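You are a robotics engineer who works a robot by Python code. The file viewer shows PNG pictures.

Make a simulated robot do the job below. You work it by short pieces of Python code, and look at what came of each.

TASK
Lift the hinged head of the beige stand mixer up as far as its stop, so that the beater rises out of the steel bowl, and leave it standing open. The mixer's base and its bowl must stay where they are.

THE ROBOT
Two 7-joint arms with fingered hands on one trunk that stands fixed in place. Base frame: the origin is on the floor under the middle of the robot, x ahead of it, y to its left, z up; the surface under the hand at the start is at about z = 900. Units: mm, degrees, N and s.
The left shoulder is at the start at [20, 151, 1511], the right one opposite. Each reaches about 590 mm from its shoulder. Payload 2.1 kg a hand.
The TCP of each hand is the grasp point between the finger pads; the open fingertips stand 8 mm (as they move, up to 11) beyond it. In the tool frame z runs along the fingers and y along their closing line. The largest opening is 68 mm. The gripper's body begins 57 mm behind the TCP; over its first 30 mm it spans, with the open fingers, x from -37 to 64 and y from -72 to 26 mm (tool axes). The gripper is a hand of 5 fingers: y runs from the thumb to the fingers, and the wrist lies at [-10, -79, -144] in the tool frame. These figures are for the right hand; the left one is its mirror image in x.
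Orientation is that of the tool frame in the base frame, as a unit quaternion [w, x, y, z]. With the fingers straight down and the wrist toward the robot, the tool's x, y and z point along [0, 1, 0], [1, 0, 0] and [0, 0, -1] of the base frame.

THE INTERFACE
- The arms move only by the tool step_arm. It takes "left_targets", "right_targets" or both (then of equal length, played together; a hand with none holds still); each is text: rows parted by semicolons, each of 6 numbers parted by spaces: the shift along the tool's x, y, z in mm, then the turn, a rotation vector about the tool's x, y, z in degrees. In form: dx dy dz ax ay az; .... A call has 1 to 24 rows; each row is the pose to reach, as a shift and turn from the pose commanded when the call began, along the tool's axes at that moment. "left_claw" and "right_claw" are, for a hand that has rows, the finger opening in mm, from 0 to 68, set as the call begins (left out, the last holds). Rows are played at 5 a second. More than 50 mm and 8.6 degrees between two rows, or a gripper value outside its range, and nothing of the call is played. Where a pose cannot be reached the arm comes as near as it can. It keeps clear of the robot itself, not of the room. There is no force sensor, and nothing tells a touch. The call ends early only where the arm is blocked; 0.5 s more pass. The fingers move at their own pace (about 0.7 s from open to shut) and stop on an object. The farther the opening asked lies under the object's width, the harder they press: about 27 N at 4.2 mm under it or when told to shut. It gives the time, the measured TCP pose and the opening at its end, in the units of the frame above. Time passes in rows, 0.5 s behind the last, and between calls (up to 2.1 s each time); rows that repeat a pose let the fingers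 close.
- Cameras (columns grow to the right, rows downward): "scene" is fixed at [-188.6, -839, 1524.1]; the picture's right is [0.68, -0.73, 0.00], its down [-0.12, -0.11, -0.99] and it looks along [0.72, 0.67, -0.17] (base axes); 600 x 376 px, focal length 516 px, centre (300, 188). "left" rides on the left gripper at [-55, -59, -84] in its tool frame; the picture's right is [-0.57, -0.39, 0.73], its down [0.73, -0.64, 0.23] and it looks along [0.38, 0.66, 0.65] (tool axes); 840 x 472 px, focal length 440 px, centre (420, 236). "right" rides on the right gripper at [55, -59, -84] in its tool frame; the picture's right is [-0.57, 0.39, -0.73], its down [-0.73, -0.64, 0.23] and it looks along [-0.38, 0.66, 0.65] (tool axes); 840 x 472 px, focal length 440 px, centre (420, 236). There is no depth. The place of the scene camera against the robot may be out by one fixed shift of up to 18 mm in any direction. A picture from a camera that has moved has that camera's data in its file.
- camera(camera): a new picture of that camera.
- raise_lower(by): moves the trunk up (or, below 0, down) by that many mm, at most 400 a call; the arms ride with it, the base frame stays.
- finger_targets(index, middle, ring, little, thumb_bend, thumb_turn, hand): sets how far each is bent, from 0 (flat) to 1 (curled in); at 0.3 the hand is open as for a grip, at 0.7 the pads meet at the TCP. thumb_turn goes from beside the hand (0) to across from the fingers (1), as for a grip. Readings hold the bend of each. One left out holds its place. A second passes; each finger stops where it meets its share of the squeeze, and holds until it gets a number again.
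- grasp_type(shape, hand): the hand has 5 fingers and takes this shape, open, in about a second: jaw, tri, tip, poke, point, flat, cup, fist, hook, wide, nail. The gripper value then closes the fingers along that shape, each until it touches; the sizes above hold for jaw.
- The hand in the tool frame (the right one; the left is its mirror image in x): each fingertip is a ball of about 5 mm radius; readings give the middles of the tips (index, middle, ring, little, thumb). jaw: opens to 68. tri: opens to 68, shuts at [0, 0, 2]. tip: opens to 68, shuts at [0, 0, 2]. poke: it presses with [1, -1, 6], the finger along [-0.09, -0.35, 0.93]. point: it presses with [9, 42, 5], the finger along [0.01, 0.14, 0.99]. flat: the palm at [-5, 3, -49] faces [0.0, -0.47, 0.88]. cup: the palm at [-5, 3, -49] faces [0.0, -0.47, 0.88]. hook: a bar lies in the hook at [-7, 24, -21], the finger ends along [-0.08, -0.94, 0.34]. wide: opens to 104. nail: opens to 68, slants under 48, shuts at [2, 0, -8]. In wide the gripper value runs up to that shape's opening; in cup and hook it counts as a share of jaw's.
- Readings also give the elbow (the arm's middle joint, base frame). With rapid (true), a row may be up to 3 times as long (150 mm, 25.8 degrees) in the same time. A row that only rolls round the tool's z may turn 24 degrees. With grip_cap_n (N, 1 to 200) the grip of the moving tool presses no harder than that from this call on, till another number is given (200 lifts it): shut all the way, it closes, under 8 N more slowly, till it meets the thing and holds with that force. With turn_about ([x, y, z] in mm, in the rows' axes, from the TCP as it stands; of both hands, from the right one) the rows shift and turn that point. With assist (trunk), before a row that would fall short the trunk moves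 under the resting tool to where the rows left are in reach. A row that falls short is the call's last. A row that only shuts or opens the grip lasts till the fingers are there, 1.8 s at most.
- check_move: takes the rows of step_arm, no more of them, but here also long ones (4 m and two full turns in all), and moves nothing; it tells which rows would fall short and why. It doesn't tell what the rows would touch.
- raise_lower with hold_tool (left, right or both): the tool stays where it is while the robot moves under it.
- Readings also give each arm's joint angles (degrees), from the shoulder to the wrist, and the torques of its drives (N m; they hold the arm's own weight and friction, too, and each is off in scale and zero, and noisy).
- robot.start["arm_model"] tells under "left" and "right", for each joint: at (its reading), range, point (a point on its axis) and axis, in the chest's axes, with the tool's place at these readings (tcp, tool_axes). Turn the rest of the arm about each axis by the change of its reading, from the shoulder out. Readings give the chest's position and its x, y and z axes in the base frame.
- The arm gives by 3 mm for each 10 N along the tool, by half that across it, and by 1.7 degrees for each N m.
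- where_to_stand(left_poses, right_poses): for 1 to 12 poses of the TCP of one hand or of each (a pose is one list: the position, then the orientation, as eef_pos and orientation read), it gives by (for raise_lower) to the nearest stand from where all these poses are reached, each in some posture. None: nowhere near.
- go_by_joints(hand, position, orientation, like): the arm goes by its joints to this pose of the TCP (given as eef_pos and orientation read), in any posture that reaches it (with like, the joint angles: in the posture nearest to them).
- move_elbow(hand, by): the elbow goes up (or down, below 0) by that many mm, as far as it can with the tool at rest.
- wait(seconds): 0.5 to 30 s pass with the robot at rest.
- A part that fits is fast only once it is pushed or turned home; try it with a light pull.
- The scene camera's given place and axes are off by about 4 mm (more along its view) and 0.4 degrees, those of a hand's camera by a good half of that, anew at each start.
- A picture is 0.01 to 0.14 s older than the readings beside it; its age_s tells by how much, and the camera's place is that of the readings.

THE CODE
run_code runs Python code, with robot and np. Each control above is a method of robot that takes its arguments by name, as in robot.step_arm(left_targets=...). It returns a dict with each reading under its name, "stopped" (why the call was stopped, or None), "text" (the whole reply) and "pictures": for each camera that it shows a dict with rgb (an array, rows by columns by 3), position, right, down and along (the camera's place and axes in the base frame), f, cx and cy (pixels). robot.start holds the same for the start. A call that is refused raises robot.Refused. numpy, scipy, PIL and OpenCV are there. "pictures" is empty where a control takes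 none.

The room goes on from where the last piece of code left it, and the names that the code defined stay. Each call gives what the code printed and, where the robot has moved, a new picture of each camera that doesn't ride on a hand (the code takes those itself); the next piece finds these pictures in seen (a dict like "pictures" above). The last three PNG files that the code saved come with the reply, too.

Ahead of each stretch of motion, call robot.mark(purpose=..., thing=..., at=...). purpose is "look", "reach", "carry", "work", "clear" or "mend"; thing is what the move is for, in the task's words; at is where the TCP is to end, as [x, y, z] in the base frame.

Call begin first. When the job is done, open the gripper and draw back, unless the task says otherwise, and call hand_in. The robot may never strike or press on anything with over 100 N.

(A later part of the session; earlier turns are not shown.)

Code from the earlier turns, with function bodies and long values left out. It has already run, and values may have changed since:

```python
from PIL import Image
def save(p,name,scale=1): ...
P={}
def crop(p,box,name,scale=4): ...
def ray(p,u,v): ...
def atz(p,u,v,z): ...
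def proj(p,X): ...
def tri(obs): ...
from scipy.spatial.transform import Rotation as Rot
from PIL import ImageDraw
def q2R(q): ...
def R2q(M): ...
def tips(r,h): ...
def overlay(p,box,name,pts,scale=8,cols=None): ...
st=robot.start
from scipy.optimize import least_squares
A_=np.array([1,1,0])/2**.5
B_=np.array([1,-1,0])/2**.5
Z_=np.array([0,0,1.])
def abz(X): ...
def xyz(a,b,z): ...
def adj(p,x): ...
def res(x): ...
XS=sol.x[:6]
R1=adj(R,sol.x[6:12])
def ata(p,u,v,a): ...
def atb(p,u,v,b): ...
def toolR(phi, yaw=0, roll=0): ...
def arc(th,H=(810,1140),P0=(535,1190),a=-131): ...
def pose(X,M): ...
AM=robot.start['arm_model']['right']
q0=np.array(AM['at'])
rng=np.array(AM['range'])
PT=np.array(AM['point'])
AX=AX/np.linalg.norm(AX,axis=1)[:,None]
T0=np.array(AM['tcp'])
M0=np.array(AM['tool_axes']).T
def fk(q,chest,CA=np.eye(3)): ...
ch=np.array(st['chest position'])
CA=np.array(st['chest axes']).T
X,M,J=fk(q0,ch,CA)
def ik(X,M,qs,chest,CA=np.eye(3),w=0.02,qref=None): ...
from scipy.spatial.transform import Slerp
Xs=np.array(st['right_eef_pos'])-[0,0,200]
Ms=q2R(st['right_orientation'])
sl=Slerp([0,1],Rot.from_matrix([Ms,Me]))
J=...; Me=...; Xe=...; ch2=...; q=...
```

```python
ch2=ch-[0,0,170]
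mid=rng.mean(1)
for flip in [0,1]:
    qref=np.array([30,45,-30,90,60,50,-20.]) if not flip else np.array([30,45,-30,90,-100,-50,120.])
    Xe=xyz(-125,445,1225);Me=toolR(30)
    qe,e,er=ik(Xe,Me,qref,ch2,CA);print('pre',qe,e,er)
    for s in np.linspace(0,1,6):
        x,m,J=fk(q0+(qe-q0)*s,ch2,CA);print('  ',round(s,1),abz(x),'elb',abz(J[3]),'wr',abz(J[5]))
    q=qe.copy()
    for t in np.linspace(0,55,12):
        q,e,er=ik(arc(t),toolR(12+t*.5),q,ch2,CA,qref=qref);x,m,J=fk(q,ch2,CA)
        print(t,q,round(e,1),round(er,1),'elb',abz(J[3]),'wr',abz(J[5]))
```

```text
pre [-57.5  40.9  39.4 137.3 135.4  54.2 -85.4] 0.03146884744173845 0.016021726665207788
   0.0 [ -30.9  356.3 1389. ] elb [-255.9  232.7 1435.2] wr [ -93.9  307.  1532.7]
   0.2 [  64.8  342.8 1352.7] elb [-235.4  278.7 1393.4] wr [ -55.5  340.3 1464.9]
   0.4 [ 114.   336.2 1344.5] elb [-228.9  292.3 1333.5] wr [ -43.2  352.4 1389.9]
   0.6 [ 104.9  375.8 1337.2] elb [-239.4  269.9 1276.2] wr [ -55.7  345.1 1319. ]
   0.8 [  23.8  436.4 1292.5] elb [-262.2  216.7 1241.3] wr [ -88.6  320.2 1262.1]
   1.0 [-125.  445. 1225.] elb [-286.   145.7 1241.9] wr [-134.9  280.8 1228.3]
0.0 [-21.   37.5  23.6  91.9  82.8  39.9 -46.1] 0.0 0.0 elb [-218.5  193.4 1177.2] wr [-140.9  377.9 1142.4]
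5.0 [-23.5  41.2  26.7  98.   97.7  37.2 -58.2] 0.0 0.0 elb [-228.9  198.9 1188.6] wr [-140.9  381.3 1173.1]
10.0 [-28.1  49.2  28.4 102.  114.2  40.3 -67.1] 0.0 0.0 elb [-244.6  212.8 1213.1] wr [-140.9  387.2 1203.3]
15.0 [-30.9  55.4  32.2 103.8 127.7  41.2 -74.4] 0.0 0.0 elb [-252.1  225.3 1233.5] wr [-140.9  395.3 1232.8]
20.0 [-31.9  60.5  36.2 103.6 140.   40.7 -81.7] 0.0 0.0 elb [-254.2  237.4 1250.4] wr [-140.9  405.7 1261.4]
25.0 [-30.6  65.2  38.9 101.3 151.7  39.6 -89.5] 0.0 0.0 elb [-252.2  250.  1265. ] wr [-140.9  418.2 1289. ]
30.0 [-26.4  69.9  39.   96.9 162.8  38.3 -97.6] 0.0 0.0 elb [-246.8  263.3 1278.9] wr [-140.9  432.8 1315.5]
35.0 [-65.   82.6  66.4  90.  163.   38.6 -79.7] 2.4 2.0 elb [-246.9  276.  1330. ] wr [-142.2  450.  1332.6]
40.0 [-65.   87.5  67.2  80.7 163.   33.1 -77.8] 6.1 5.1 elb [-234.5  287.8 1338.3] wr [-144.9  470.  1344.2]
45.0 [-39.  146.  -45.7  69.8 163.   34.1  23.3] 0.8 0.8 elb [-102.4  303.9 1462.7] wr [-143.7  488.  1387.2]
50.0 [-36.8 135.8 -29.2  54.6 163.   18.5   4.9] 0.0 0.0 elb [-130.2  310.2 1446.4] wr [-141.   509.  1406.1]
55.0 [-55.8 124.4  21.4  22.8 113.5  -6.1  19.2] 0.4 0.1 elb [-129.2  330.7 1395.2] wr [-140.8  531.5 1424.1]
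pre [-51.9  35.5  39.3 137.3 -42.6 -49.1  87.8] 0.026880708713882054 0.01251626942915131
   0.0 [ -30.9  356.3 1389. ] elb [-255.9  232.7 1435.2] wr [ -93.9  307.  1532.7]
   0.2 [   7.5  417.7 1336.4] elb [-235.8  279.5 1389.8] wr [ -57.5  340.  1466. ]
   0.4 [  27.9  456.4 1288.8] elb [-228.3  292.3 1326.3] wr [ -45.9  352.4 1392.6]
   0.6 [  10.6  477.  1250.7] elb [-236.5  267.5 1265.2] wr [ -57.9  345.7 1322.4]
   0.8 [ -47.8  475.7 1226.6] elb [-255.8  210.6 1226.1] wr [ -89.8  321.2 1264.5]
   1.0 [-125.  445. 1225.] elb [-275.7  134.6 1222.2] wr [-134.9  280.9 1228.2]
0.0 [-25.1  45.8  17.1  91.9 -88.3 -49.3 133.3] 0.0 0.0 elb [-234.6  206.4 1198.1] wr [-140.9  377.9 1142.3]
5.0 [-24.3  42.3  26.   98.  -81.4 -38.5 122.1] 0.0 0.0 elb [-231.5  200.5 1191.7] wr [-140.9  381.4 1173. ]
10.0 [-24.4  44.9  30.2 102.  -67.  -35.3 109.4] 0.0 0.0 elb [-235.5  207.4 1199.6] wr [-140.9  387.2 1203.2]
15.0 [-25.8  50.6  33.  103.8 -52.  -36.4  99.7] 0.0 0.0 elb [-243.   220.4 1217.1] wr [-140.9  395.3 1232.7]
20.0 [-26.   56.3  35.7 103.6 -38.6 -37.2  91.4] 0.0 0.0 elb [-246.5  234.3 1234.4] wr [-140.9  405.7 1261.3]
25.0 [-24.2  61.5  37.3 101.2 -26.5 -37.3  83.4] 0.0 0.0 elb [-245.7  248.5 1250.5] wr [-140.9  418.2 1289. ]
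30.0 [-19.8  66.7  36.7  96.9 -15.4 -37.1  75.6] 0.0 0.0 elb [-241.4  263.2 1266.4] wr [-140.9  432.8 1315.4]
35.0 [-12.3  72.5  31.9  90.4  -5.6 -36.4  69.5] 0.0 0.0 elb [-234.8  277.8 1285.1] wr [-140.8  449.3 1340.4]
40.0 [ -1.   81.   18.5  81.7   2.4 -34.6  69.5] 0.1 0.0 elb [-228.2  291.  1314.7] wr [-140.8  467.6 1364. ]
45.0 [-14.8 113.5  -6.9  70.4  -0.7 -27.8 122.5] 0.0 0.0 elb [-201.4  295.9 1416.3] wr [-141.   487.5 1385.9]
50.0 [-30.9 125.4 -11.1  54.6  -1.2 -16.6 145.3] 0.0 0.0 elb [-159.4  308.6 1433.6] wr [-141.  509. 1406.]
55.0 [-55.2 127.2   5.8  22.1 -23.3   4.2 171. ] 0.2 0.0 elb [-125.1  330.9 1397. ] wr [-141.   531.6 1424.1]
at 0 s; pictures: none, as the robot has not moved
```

```python
def handcam(X,M):
    return dict(position=X+M@np.array([55,-59,-84.]),right=M@np.array([-0.566,0.388,-0.727]),down=M@np.array([-0.733,-0.640,0.229]),along=M@np.array([-0.377,0.663,0.647]),f=439.5,cx=420,cy=236)
feat=dict(hl=xyz(-99,535,1190),hr=xyz(-163,535,1190),topf=xyz(-131,590,1265),topb=xyz(-131,830,1265),hingeL=xyz(-70,800,1160),bowl=xyz(-131,520,1080))
qref=np.array([-20,45,20,100,-60,-45,100.])
for (a,b,z,phi) in [(-115,465,1235,42),(-115,460,1225,35)]:
    Xe=xyz(a,b,z+150);Me=toolR(phi)
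    qe,e,er=ik(Xe,Me,qref,ch,CA);print('pre',qe,e,er)
    for s in np.linspace(0,1,6):
        x,m,J=fk(q0+(qe-q0)*s,ch,CA);print('  ',round(s,1),abz(x),'elb',abz(J[3]),'wr',abz(J[5]))
    for dz in [0,150]:
        c=handcam(Xe-[0,0,dz],Me);print({k:proj(c,v).round().tolist() for k,v in feat.items()})
    q=qe.copy();ch2=ch-[0,0,150]
    for t in np.linspace(0,50,6):
        q,e,er=ik(arc(t),toolR(12+t*.5),q,ch2,CA);x,m,J=fk(q,ch2,CA)
        print(t,q,round(e,1),round(er,1),'elb',abz(J[3]),'wr',abz(J[5]))
```

```text
pre [-50.5  46.2  42.6 135.2 -18.9 -56.9  77.8] 0.01399992507785948 0.006532681204358747
   0.0 [ -30.9  356.3 1559. ] elb [-255.9  232.7 1605.2] wr [ -93.9  307.  1702.7]
   0.2 [   3.4  408.3 1509.5] elb [-236.6  276.2 1567.6] wr [ -58.4  336.8 1644.1]
   0.4 [  22.5  444.1 1462. ] elb [-229.   292.4 1513.3] wr [ -45.8  350.8 1578.9]
   0.6 [  10.7  467.8 1421.2] elb [-236.2  277.7 1458.5] wr [ -55.   349.9 1515.2]
   0.8 [ -38.7  477.5 1392.3] elb [-255.4  235.  1419.6] wr [ -83.1  334.5 1460.3]
   1.0 [-115.  465. 1385.] elb [-278.8  173.2 1408.9] wr [-124.9  305.1 1422.3]
{'hl': [-89.0, 548.0], 'hr': [63.0, 619.0], 'topf': [178.0, 383.0], 'topb': [231.0, 250.0], 'hingeL': [84.0, 285.0], 'bowl': [-298.0, 843.0]}
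{'hl': [238.0, 288.0], 'hr': [342.0, 388.0], 'topf': [402.0, 203.0], 'topb': [346.0, 160.0], 'hingeL': [218.0, 181.0], 'bowl': [57.0, 553.0]}
0.0 [-24.5  54.7   3.3  86.3 -82.4 -62.2 138.8] 0.0 0.0 elb [-238.6  226.9 1237.1] wr [-140.9  377.9 1142.4]
10.0 [-34.6  60.1  19.   98.2 -65.7 -54.2 125.8] 0.0 0.0 elb [-255.3  230.7 1264.2] wr [-140.9  387.2 1203.2]
20.0 [-39.8  66.1  32.8 101.3 -46.1 -47.2 112.6] 0.0 0.0 elb [-259.5  243.1 1289.4] wr [-140.9  405.7 1261.4]
30.0 [-41.6  74.6  42.3  95.9 -25.8 -41.4 100.4] 0.0 0.0 elb [-253.1  263.4 1317.9] wr [-140.9  432.7 1315.4]
40.0 [-40.8  86.5  44.9  82.1  -6.9 -34.6  91.1] 0.0 0.0 elb [-234.6  287.6 1353.1] wr [-140.9  467.5 1364. ]
50.0 [-45.2 104.6  40.6  56.7  14.  -21.8  87.5] 0.0 0.0 elb [-192.6  312.7 1397.7] wr [-140.9  509.  1406. ]
pre [-48.1  40.7  35.1 132.9 -37.  -52.1  85.7] 0.010434935208425858 0.004515528613756085
   0.0 [ -30.9  356.3 1559. ] elb [-255.9  232.7 1605.2] wr [ -93.9  307.  1702.7]
   0.2 [   2.8  418.7 1507.8] elb [-236.5  277.7 1563.3] wr [ -59.2  341.5 1639.1]
   0.4 [  21.1  460.1 1458.5] elb [-228.4  292.8 1504.2] wr [ -46.2  356.9 1567.4]
   0.6 [   7.4  483.  1415.9] elb [-234.5  274.2 1445.2] wr [ -54.9  353.9 1496.7]
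   0.8 [ -43.   484.8 1385.4] elb [-252.   225.6 1403.6] wr [ -82.7  333.3 1435.5]
   1.0 [-115.  460. 1375.] elb [-272.4  157.1 1391.9] wr [-124.9  296.8 1392.5]
{'hl': [-127.0, 594.0], 'hr': [45.0, 665.0], 'topf': [165.0, 401.0], 'topb': [202.0, 275.0], 'hingeL': [43.0, 318.0], 'bowl': [-420.0, 1001.0]}
{'hl': [240.0, 286.0], 'hr': [344.0, 386.0], 'topf': [389.0, 207.0], 'topb': [319.0, 180.0], 'hingeL': [190.0, 203.0], 'bowl': [48.0, 581.0]}
0.0 [-24.1  51.9   6.2  86.3 -85.2 -59.2 138.4] 0.0 0.0 elb [-236.3  221.3 1230. ] wr [-140.9  377.9 1142.4]
10.0 [-32.9  57.6  20.   98.2 -67.1 -51.6 124.3] 0.0 0.0 elb [-253.2  226.5 1256.4] wr [-140.9  387.2 1203.2]
20.0 [-38.   64.9  32.4 101.3 -46.2 -46.1 111.2] 0.0 0.0 elb [-258.5  241.7 1285.1] wr [-140.9  405.7 1261.4]
30.0 [-40.   74.2  41.4  95.9 -25.7 -41.1  99.5] 0.0 0.0 elb [-252.8  263.2 1315.9] wr [-140.9  432.7 1315.4]
40.0 [-39.4  86.5  43.7  82.1  -6.8 -34.6  90.8] 0.0 0.0 elb [-234.5  287.6 1352.8] wr [-140.9  467.5 1364. ]
50.0 [-44.6 104.8  39.6  56.7  13.8 -21.7  88.1] 0.0 0.0 elb [-192.5  312.7 1398.3] wr [-140.9  509.  1406. ]
at 0 s; pictures: none, as the robot has not moved
```

```python
LOG=[]
def show(r,h='right'):
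    X=np.array(r[h+'_eef_pos']);M=q2R(r[h+'_orientation'])
    print('t',r['clock'],'stopped',r['stopped'],'abz',abz(X),'phi %.1f'%np.degrees(np.arctan2(-M[2,2],M[:,2]@B_)),'x-axis',np.round(abz(M[:,0]),3).tolist(),'w',r[h+'_width'])
    print('  q',r[h+'_joint angles'],'tau',r[h+'_joint torques'],'elb',abz(r[h+'_elbow']),'chest',r['chest position'])
    LOG.append(r)
def pic(c,name=None,scale=1):
    p=robot.camera(camera=c)['pictures'][c]
    if name: P[name]=p;save(p,name+'.png',scale)
    return p
Xe=xyz(-115,465,1385);Me=toolR(42)
robot.mark(purpose='reach',thing="handle on the stand mixer's head",at=[float(v) for v in xyz(-115,465,1235)])
r=robot.go_by_joints(hand='right',position=[float(v) for v in Xe],orientation=R2q(Me),like=[-45,40,42,135,-25,-52,80])
print(r['text']);show(r)
pic('right','right1');pic('scene','scene1',2);
```

```text
clock: 3.5
left_eef_pos: [374.9, -46.2, 1545.2]
left_orientation: [-0.001, 0.707, 0.707, 0.0]
left_width: 67.7
left_shape: jaw
left_bend: [0.3, 0.3, 0.3, 0.3, 0.3, 0.97]
left_fingertips: [[-4.0, 38.4, 1.8], [7.0, 39.1, 2.9], [17.5, 38.8, -0.1], [28.2, 36.8, -11.7], [0.4, -39.1, 1.0]]
left_joint angles: [121.1, 3.9, -86.4, 69.9, -96.8, 91.0, -114.2]
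left_joint torques: [5.5, 0.44, 1.87, -0.84, -0.19, -0.08, 0.04]
left_elbow: [206.2, 139.0, 1627.3]
right_eef_pos: [247.4, -409.5, 1385.4]
right_orientation: [0.373, 0.845, 0.351, 0.156]
right_width: 67.6
right_shape: jaw
right_bend: [0.3, 0.3, 0.3, 0.3, 0.3, 0.97]
right_fingertips: [[4.3, 38.4, 2.5], [-6.8, 38.7, 3.0], [-17.9, 39.3, -0.5], [-28.2, 37.3, -13.9], [-0.6, -39.3, 1.0]]
right_joint angles: [-49.0, 43.8, 43.1, 136.9, -17.3, -56.6, 74.2]
right_joint torques: [-0.65, 3.23, 2.14, 1.28, -0.18, 0.04, -0.02]
right_elbow: [-77.4, -314.1, 1402.0]
trunk travel left (down, up): [-750.0, 154.0]
chest position: [4.0, -3.4, 1510.1]
chest axes: [[1.0, 0.0, -0.0045], [0.0, 1.0, 0.002], [0.0045, -0.002, 1.0]]
t 3.5 stopped None abz [-114.6  464.5 1385.4] phi 42.3 x-axis [1.0, -0.003, 0.002] w 67.6
  q [-49.0, 43.8, 43.1, 136.9, -17.3, -56.6, 74.2] tau [-0.65, 3.23, 2.14, 1.28, -0.18, 0.04, -0.02] elb [-276.8  167.4 1402. ] chest [4.0, -3.4, 1510.1]
at 3 s; pictures: scene, right1.png, scene1.png
```

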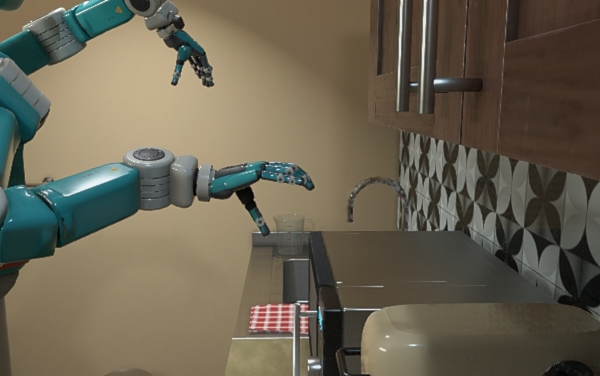

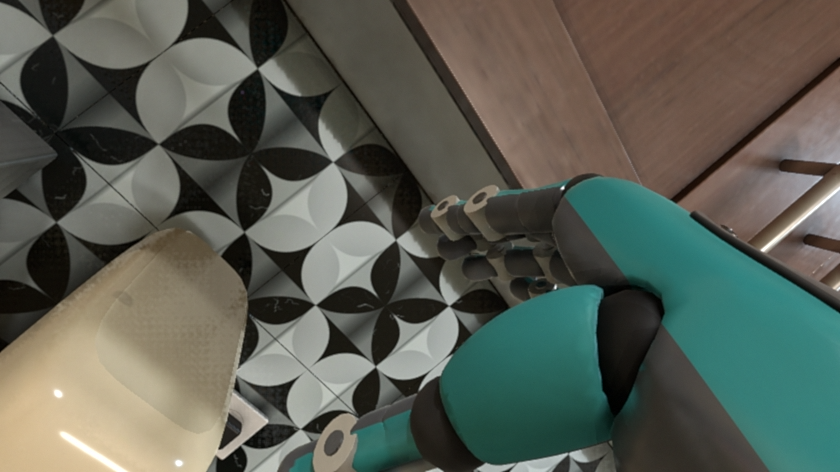

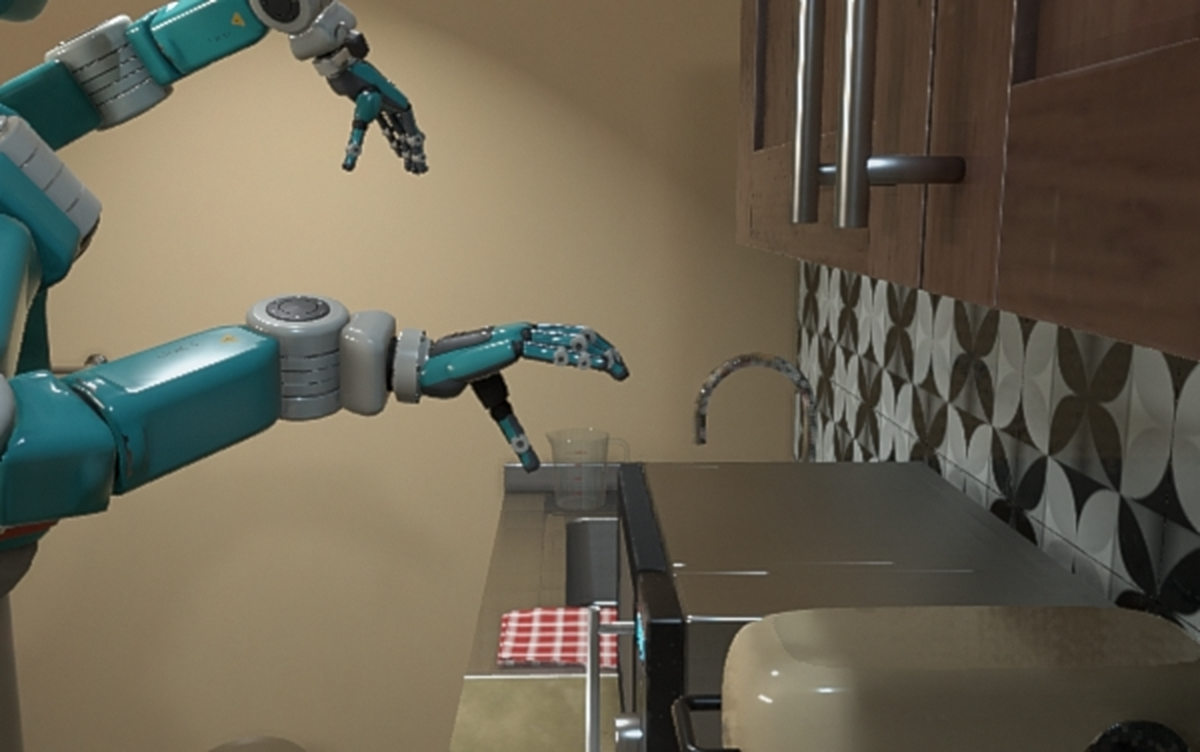

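```python
r1=LOG[-1]
overlay(adj(P['scene1'],XS),(230,150,330,250),'a.png',tips(r1,'right'),8)
r=robot.raise_lower(by=-150)
show(r);print(r['chest axes'],r['left_eef_pos'])
r2=r
pic('right','right2',1.5);pic('scene','scene2',2);
```

```text
t 5.9 stopped None abz [-115.5  464.3 1234.5] phi 42.3 x-axis [1.0, -0.001, 0.003] w 67.6
  q [-21.2, 18.1, 46.1, 137.2, -0.5, -49.8, 28.7] tau [0.42, 2.52, 1.14, 1.86, -0.04, 0.22, 0.04] elb [-191.5  139.4 1165.3] chest [7.1, -2.6, 1360.8]
[[0.9999, 0.0, -0.0165], [0.0, 1.0, 0.0017], [0.0165, -0.0017, 0.9999]] [374.4, -45.4, 1395.3]
at 6 s; pictures: scene, a.png, right2.png, scene2.png
```

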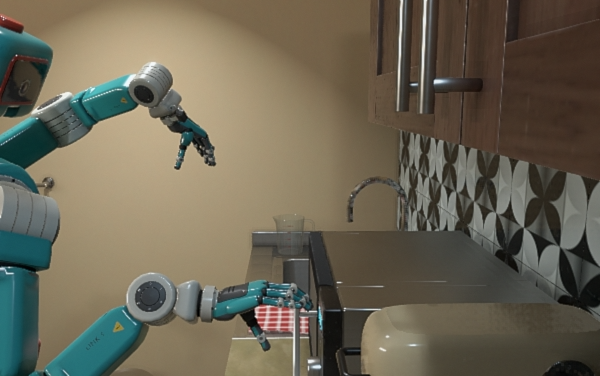

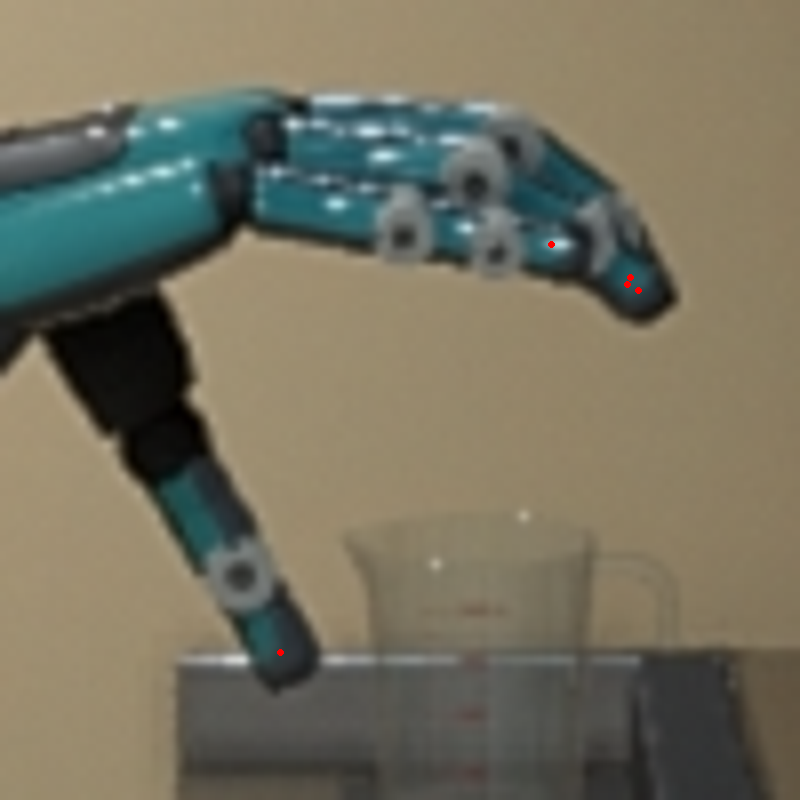

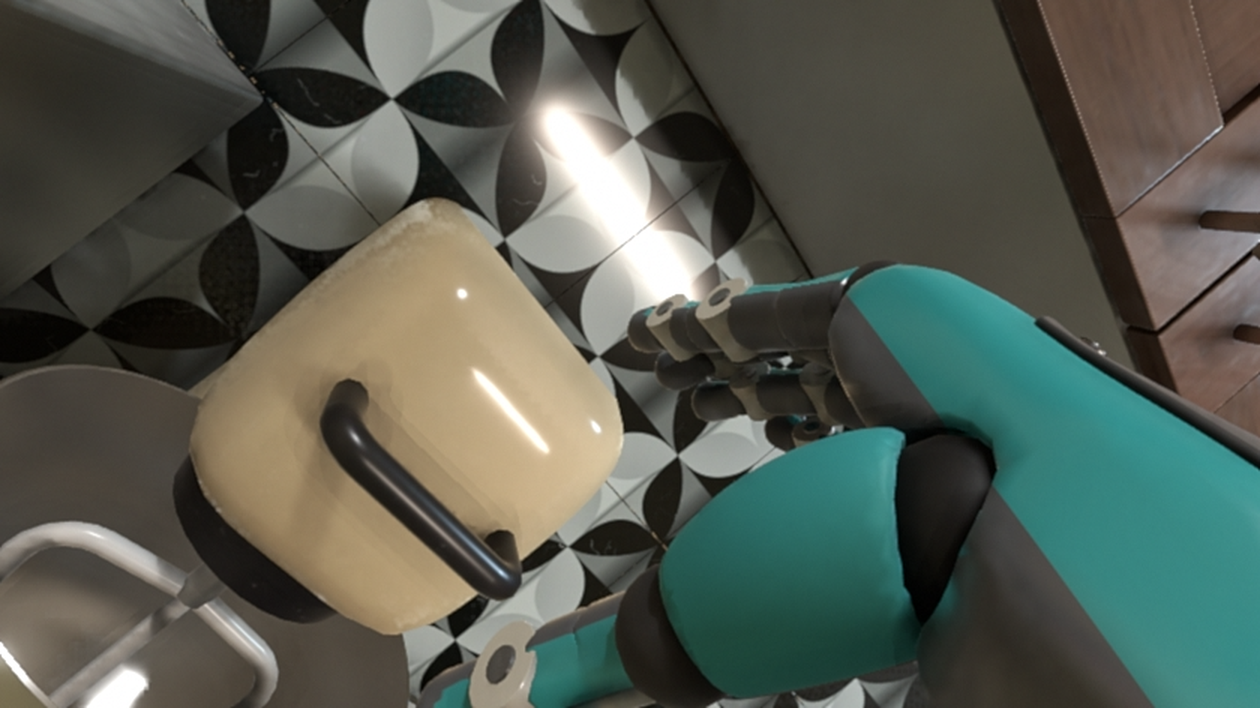

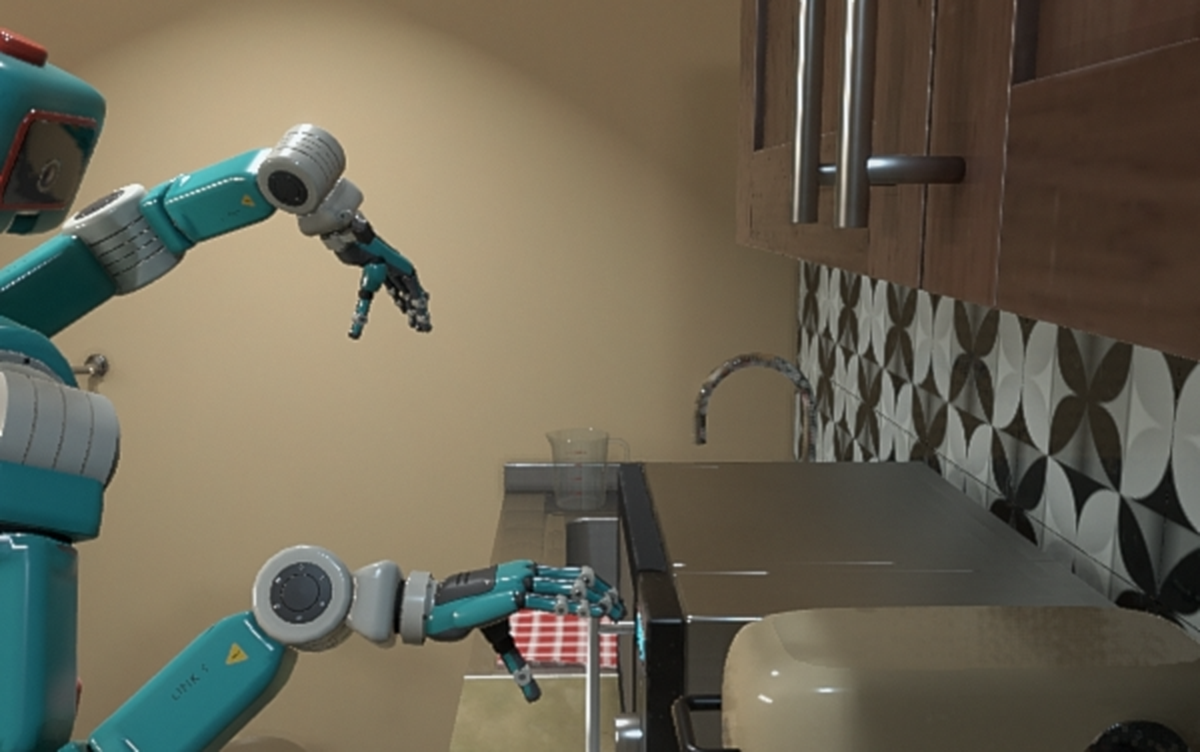

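```python
R2=P['right2'];S2=adj(P['scene2'],XS)
def grid(p,box,name,scale=6,step=10,pts=[],lines=[]):
    im=Image.fromarray(np.asarray(p['rgb']).astype(np.uint8)).crop(box)
    a=(255*(np.asarray(im)/255.)**0.7).astype(np.uint8);im=Image.fromarray(a)
    im=im.resize((int(im.width*scale),int(im.height*scale)),Image.BICUBIC)
    d=ImageDraw.Draw(im)
    for u in range((box[0]//step+1)*step,box[2],step):
        d.line([(u-box[0])*scale,0,(u-box[0])*scale,8],fill='yellow');d.text(((u-box[0])*scale+2,8),str(u),fill='yellow')
    for v in range((box[1]//step+1)*step,box[3],step):
        d.line([0,(v-box[1])*scale,8,(v-box[1])*scale],fill='yellow');d.text((10,(v-box[1])*scale-5),str(v),fill='yellow')
    for X in pts:
        u,v=proj(p,X); x=(u-box[0])*scale;y=(v-box[1])*scale
        d.ellipse([x-3,y-3,x+3,y+3],fill='red')
    for Ln in lines:
        d.line([tuple((proj(p,X)-box[:2])*scale) for X in Ln],fill='lime')
    im.save(name)
U=[xyz(-99,557,1190),xyz(-99,535,1190),xyz(-163,535,1190),xyz(-163,557,1190)]
grid(R2,(190,230,380,420),'a.png',5,lines=[U])
grid(S2,(320,330,390,376),'b.png',14,step=5,lines=[U])
grid(R1,(255,385,325,472),'c.png',10,step=5,lines=[U])
```

```text
at 6 s; pictures: a.png, b.png, c.png
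```

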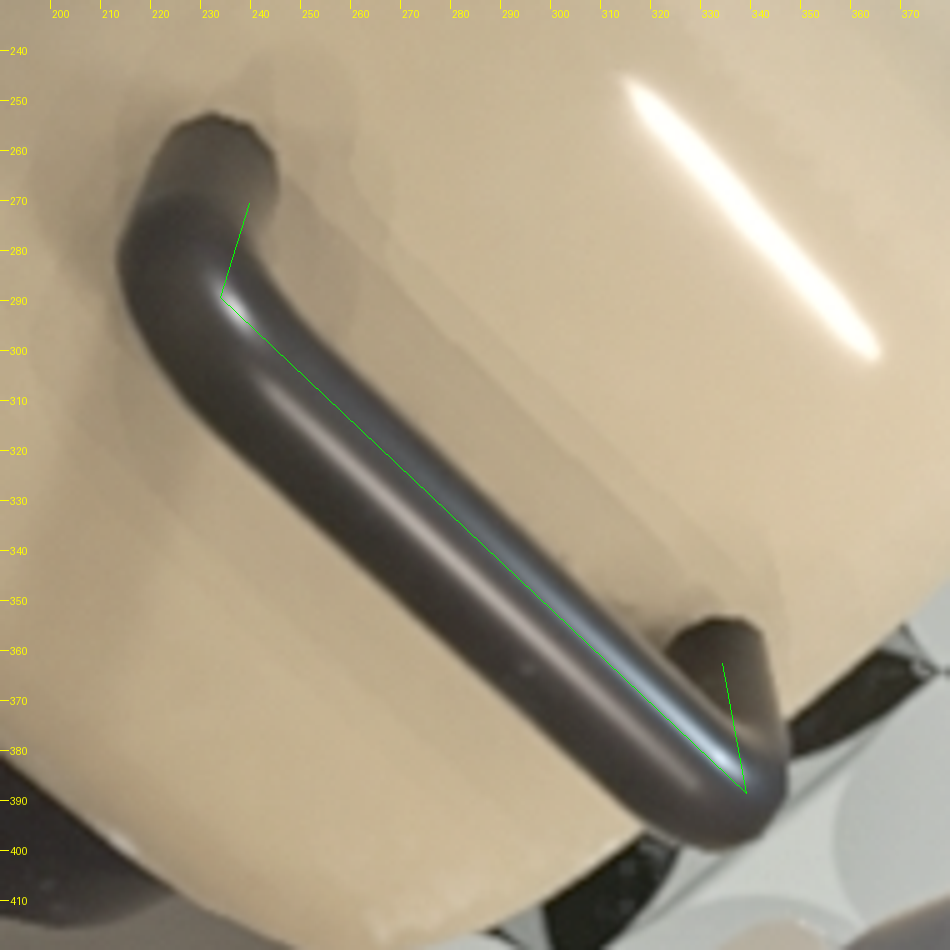

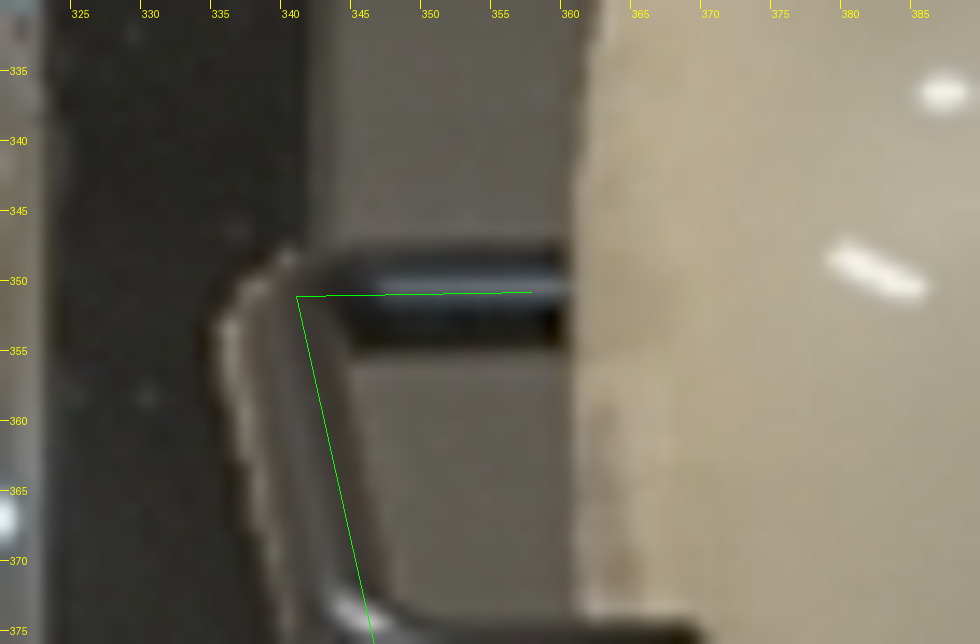

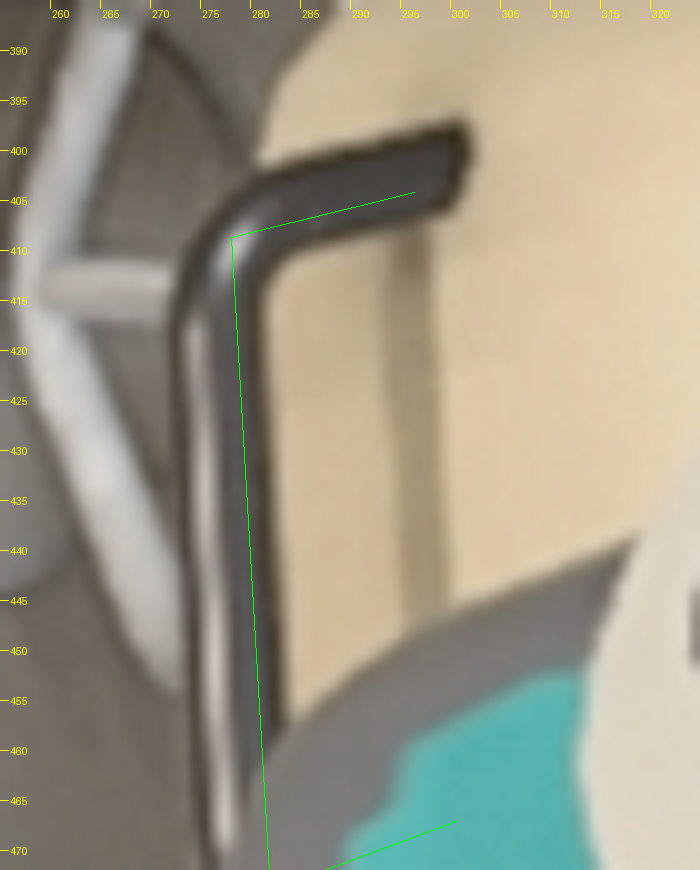

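```python
def hmodel(x):
    a,b,z,yaw,hl,so=x;c=xyz(a,b,z);Rz=Rot.from_rotvec([0,0,np.radians(yaw)]).as_matrix();ea=Rz@A_;eb=Rz@B_
    return [c+hl*ea+so*eb,c+hl*ea,c-hl*ea,c-hl*ea+so*eb]
def dl(p,X,Y,uv):
    a=proj(p,X);b=proj(p,Y);d=(b-a)/np.linalg.norm(b-a);e=np.array(uv)-a;return d[0]*e[1]-d[1]*e[0]
def res(x):
    U=hmodel(x);r=[]
    for uv in [(252,315.3),(314,372.2)]: r.append(dl(R2,U[1],U[2],uv)/2)
    r+=list((proj(R2,U[0])-(232.5,265))/2)+list((proj(R2,U[3])-(333,363))/2)
    r+=[dl(R2,U[0],U[1],(226,282))/2,dl(R2,U[3],U[2],(337,381))/2]
    r+=[dl(S2,U[0],U[1],(352,351.3)),dl(S2,U[1],U[2],(340.5,357)),dl(S2,U[1],U[2],(343.3,370)),dl(S2,U[3],U[2],(360,378.8))]
    r+=[dl(R1,U[0],U[1],(290,404)),dl(R1,U[1],U[2],(277,425)),dl(R1,U[1],U[2],(278.5,455))]+list(proj(R1,U[0])-(301,401.6))
    return np.array(r)
s=least_squares(res,[-131,535,1190,0,32,25]);print(s.x,res(s.x));HM=s.x
print([abz(u) for u in hmodel(HM)])
# cabinet underside and wall from the hand views
Rh=P['right1']
print('cab door seam',tri([(R2,1117/1.5,217/1.5),(S2,462,143)]))
X,e=tri([(R2,393/1.5,98/1.5),(Rh,160,143)]);print('wall pt',abz(X),e)
X,e=tri([(R2,263/1.5,98/1.5),(Rh,57,156)]);print('mw back corner',abz(X),e)
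for u,v in [(1000/1.5,0),(1085/1.5,215/1.5)]:
    print(atb(R2,u,v,600),atb(R2,u,v,620))
for u,v in [(394,0),(505,185)]:
    print(atb(Rh,u,v,600),atb(Rh,u,v,620))
```

```text
[-130.5  533.2 1188.1   -1.    34.3   29.6] [ 0.2 -0.5  0.9  0.   0.2 -0.3  0.6 -0.3  0.1  0.5  0.1  0.5 -0.8 -0.1
 -0.3 -0.5 -0.8]
[array([ -96.7,  563.5, 1188.1]), array([ -96.2,  533.8, 1188.1]), array([-164.7,  532.6, 1188.1]), array([-165.3,  562.2, 1188.1])]
cab door seam (array([ 245.3, -624.9, 1483. ]), [array([-14.5,   9.1]), array([-6.9, -9.3])])
wall pt [  -1.3  951.  1260.7] [array([ 0., -0.]), array([-0.,  0.])]
mw back corner [  41.1  897.9 1190. ] [array([0.6, 0.6]), array([-0.7, -0.5])]
[-139.5  600.  1465.7] [-146.1  620.  1483.9]
[-245.3  600.  1466.8] [-260.8  620.  1485.1]
[ -49.7  600.  1476. ] [ -48.7  620.  1482.4]
[-166.1  600.  1472.9] [-174.9  620.  1479.1]
at 6 s; pictures: none, as the robot has not moved
```

```python
CMD=[xyz(-115.3,464.6,1234.7),toolR(42.2)]
def rows(ps,base=None):
    X0,Mc=base or CMD;out=[]
    for X,M in ps:
        d=Mc.T@(X-X0);w=np.degrees(Rot.from_matrix(Mc.T@M).as_rotvec())
        out.append(' '.join('%.2f'%v for v in np.r_[d,w]))
    return '; '.join(out)
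def go(ps,**kw):
    global CMD
    r=robot.step_arm(right_targets=rows(ps),**kw)
    if r['stopped']: print('STOPPED',r['text'])
    CMD=[ps[-1][0].copy(),ps[-1][1].copy()]
    show(r);print('  err abz',abz(np.array(r['right_eef_pos'])-CMD[0]),'rot',np.degrees(Rot.from_matrix(CMD[1].T@q2R(r['right_orientation'])).as_rotvec()))
    return r
G=np.array([-129,535.2,1187.8]);PH0=10
p0=abz(CMD[0]);p1=np.array([-129,490,1195.]);ps=[]
for s in [0.12,0.3,0.5,0.68,0.83,0.94,1.0]:
    p=(1-s)**2*p0+2*s*(1-s)*p1+s*s*G
    ps.append((xyz(*p),toolR(42.2+(PH0-42.2)*min(1,s*1.1))))
print(robot.check_move(right_targets=rows(ps))['text'])
robot.mark(purpose='reach',thing="handle on the stand mixer's head",at=[float(v) for v in xyz(*G)])
r=go(ps,right_claw=42);r3=r
print(r['right_fingertips'],[abz(t) for t in tips(r,'right')])
pic('right','right3',1.5);pic('scene','scene3',2);
grid(adj(P['scene3'],XS),(270,310,400,376),'a.png',10,step=10,lines=[hmodel(HM)],pts=tips(r,'right'))
```

```text
every row is in reach
right fingertips at the last pose, as now bent (base frame): [[297.0, -473.0, 1225.0], [290.0, -482.0, 1226.0], [280.0, -487.0, 1227.0], [263.0, -485.0, 1227.0], [284.0, -466.0, 1150.0]]
t 7.6 stopped None abz [-128.4  536.  1189.6] phi 10.0 x-axis [1.0, -0.002, -0.004] w 40.4
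  q [3.7, 7.6, 54.0, 86.2, -18.2, 24.7, 22.7] tau [2.2, 3.31, -0.02, 1.93, 0.07, 0.29, 0.0] elb [-105.3  175.6 1148.7] chest [6.9, -1.3, 1360.4]
  err abz [0.6 0.8 1.8] rot [ 0.   0.1 -0.2]
[[3.8, 25.0, 1.9], [-7.3, 26.2, 2.6], [-17.4, 25.9, -0.2], [-28.7, 27.3, -7.2], [0.4, -26.2, 2.7]] [array([-124.5,  542.2, 1213.9]), array([-135.6,  543.1, 1215. ]), array([-145.7,  540.3, 1215.2]), array([-157. ,  533.7, 1217.9]), array([-128.1,  534.1, 1163.3])]
at 8 s; pictures: scene, right3.png, scene3.png, a.png
```

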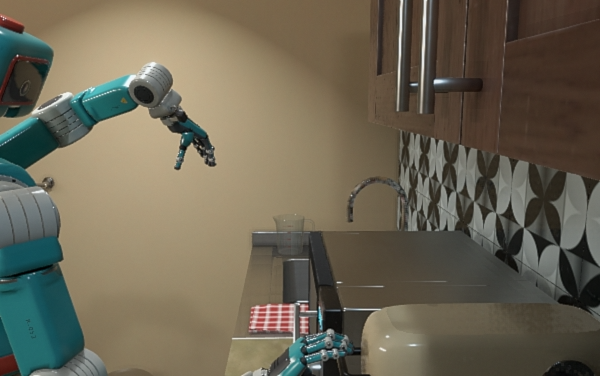

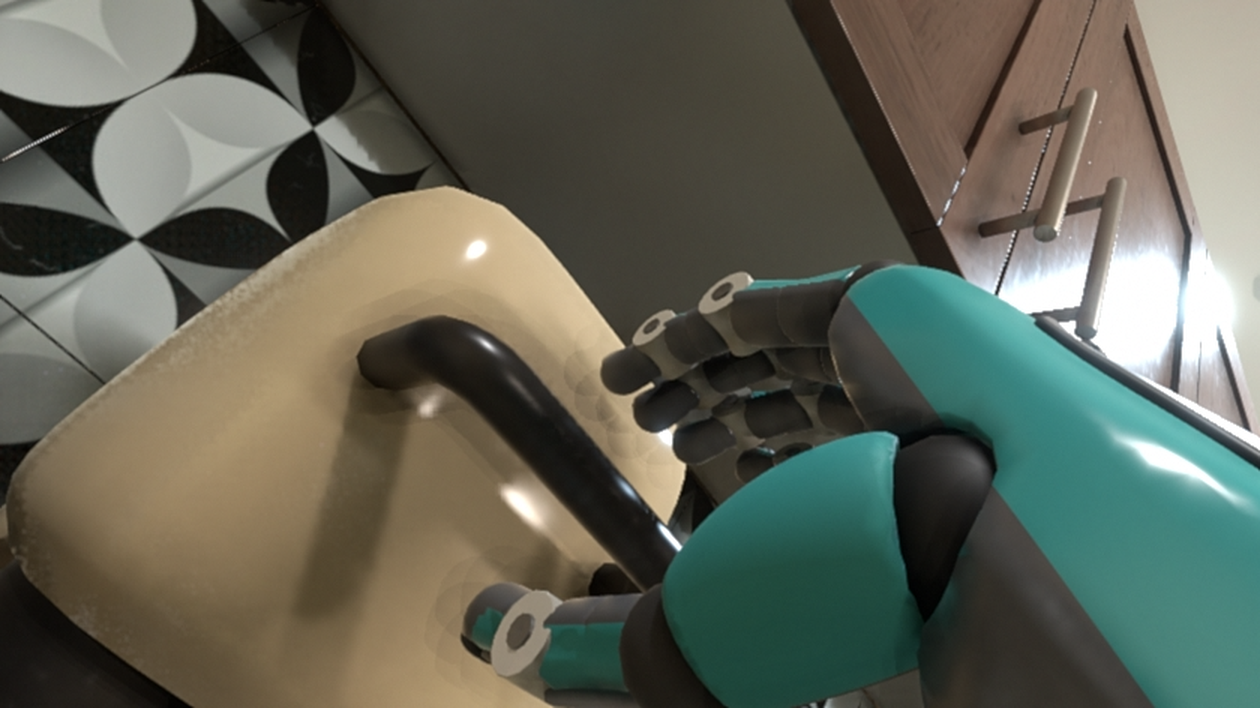

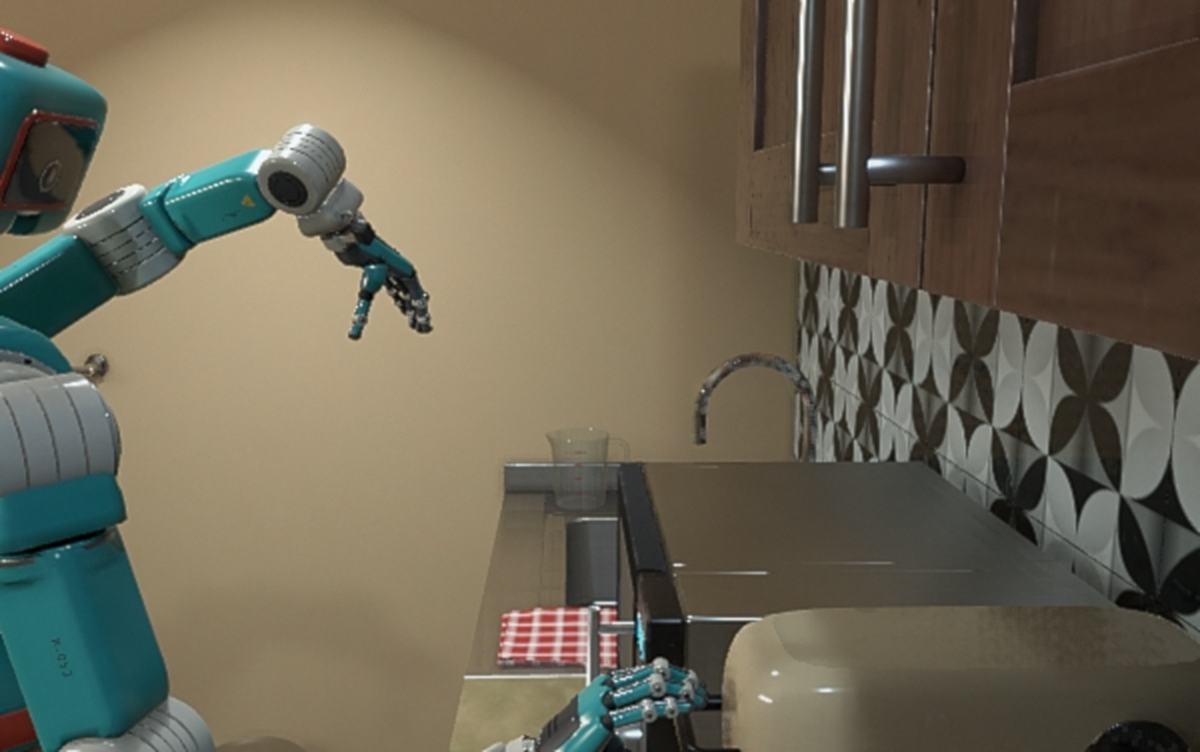

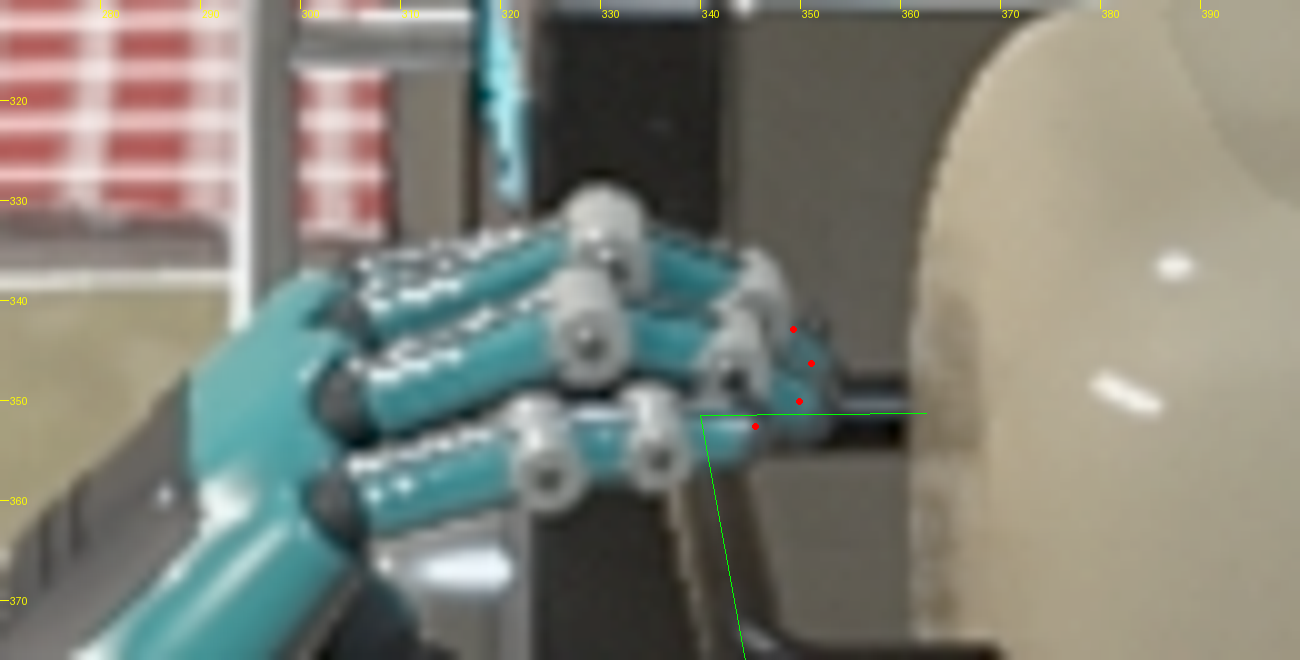

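```python
robot.mark(purpose='reach',thing="handle on the stand mixer's head",at=[float(v) for v in xyz(*G)])
r=go([(CMD[0],CMD[1])],right_claw=0);r4=r
print(r['right_fingertips'],r['right_bend'],[abz(t) for t in tips(r,'right')])
pic('right','right4',1.5);pic('scene','scene4',1);
grid(adj(P['scene4'],XS),(270,310,400,376),'a.png',10,step=10,lines=[hmodel(HM)],pts=tips(r,'right'))
```

```text
t 9.5 stopped None abz [-128.4  536.3 1189.9] phi 9.8 x-axis [1.0, 0.003, -0.008] w 4.4
  q [4.0, 7.6, 54.3, 85.7, -18.2, 25.4, 22.2] tau [1.84, 1.6, -0.11, 1.76, 0.23, 0.1, 0.36] elb [-107.6  176.4 1149.3] chest [7.1, -1.0, 1360.5]
  err abz [0.6 1.1 2.1] rot [-0.2 -0.2 -0.4]
[[2.8, 6.3, 1.6], [-6.5, 6.1, 2.5], [-18.7, 7.4, 0.0], [-27.6, 3.5, -7.3], [0.2, -7.9, 2.4]] [0.7, 0.68, 0.67, 0.71, 0.66, 1.0] [array([-125.6,  538.9, 1195.8]), array([-134.9,  539.7, 1195.5]), array([-147.1,  537.5, 1197.3]), array([-156. ,  529.6, 1194.8]), array([-128.3,  537.3, 1181.7])]
at 10 s; pictures: scene, right4.png, scene4.png, a.png
```

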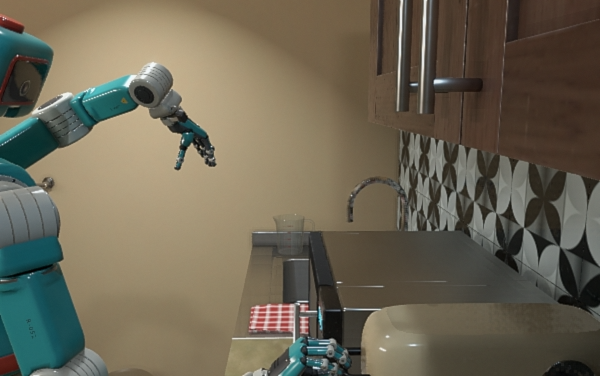

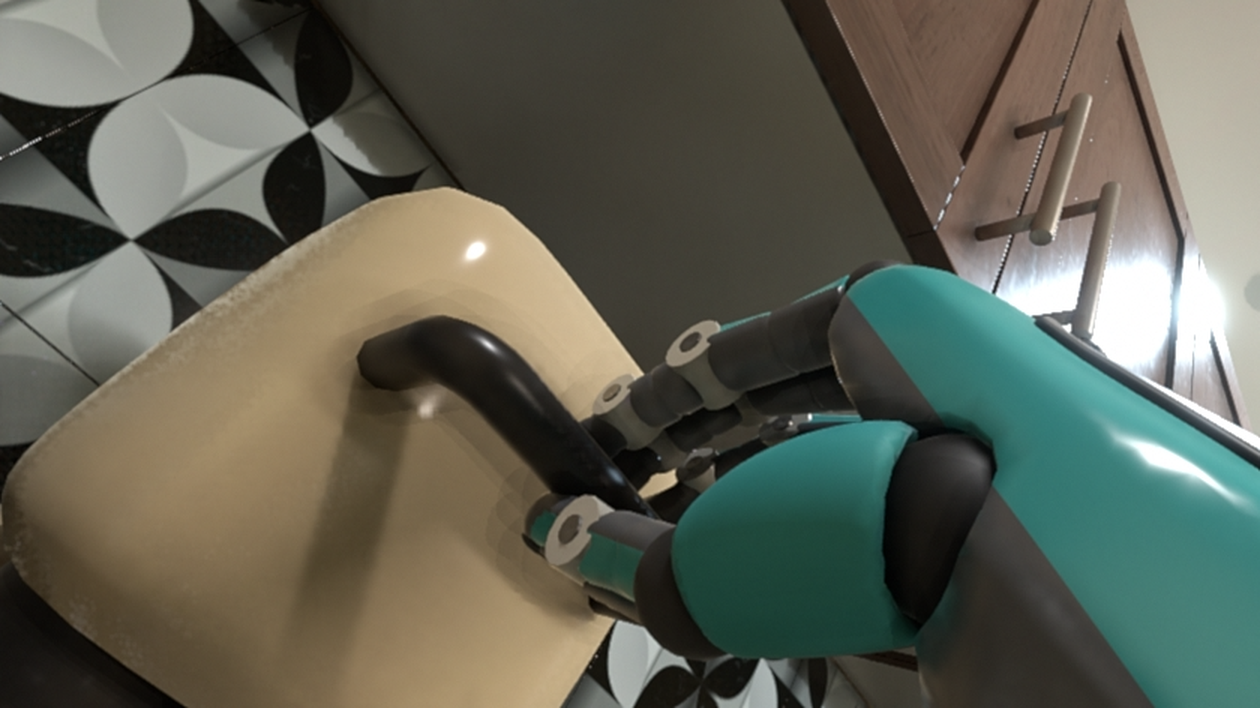

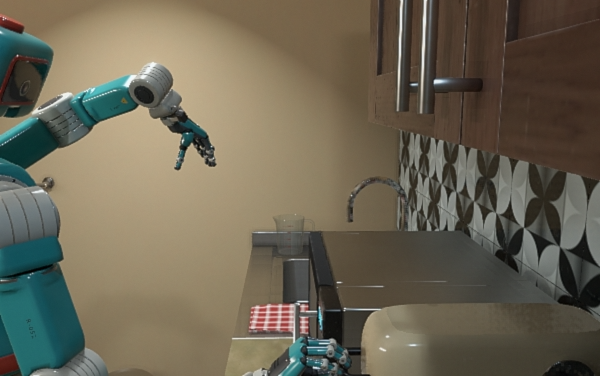

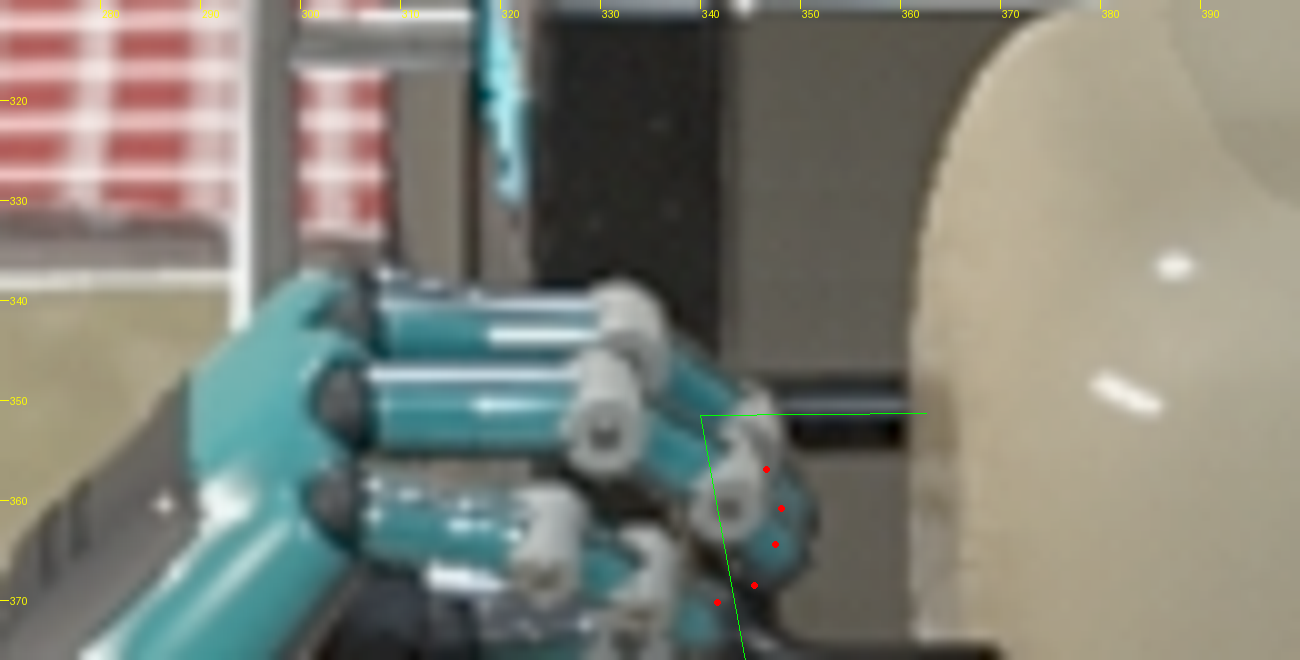

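```python
H=np.array([790,1165.])
def arcp(th,H=None,P0=None):
    H=globals()['H'] if H is None else H
    P0=G[1:] if P0 is None else P0
    return arc(th,H,P0,G[0])
def phi(th): return PH0+0.55*th
robot.mark(purpose='work',thing="hinged head of the stand mixer",at=[float(v) for v in arcp(45)])
r=go([(arcp(t),toolR(phi(t))) for t in [1,2.5,4.5,6,7]]);r5=r
print(r['right_fingertips'],r['right_bend'])
pic('right','right5',1.5);pic('scene','scene5',1);
grid(adj(P['scene5'],XS),(280,250,600,376),'a.png',5,step=10,pts=tips(r,'right'))
```

```text
t 10.9 stopped None abz [-127.3  543.3 1217.1] phi 13.9 x-axis [1.0, -0.003, -0.005] w 1.7
  q [0.3, 10.5, 50.7, 97.1, -17.8, 9.8, 26.2] tau [3.34, 4.87, 0.73, 6.07, 0.43, 1.74, 0.27] elb [-122.2  174.8 1149.1] chest [11.1, -6.5, 1360.7]
  err abz [ 1.7  3.4 -1.6] rot [ 0.1  0.1 -0.3]
[[2.4, 3.4, 2.8], [-6.6, 4.5, 2.1], [-18.2, 5.8, -0.1], [-27.7, 2.5, -8.8], [0.7, -9.9, 2.3]] [0.71, 0.7, 0.7, 0.72, 0.65, 1.0]
at 11 s; pictures: scene, right5.png, scene5.png, a.png
```

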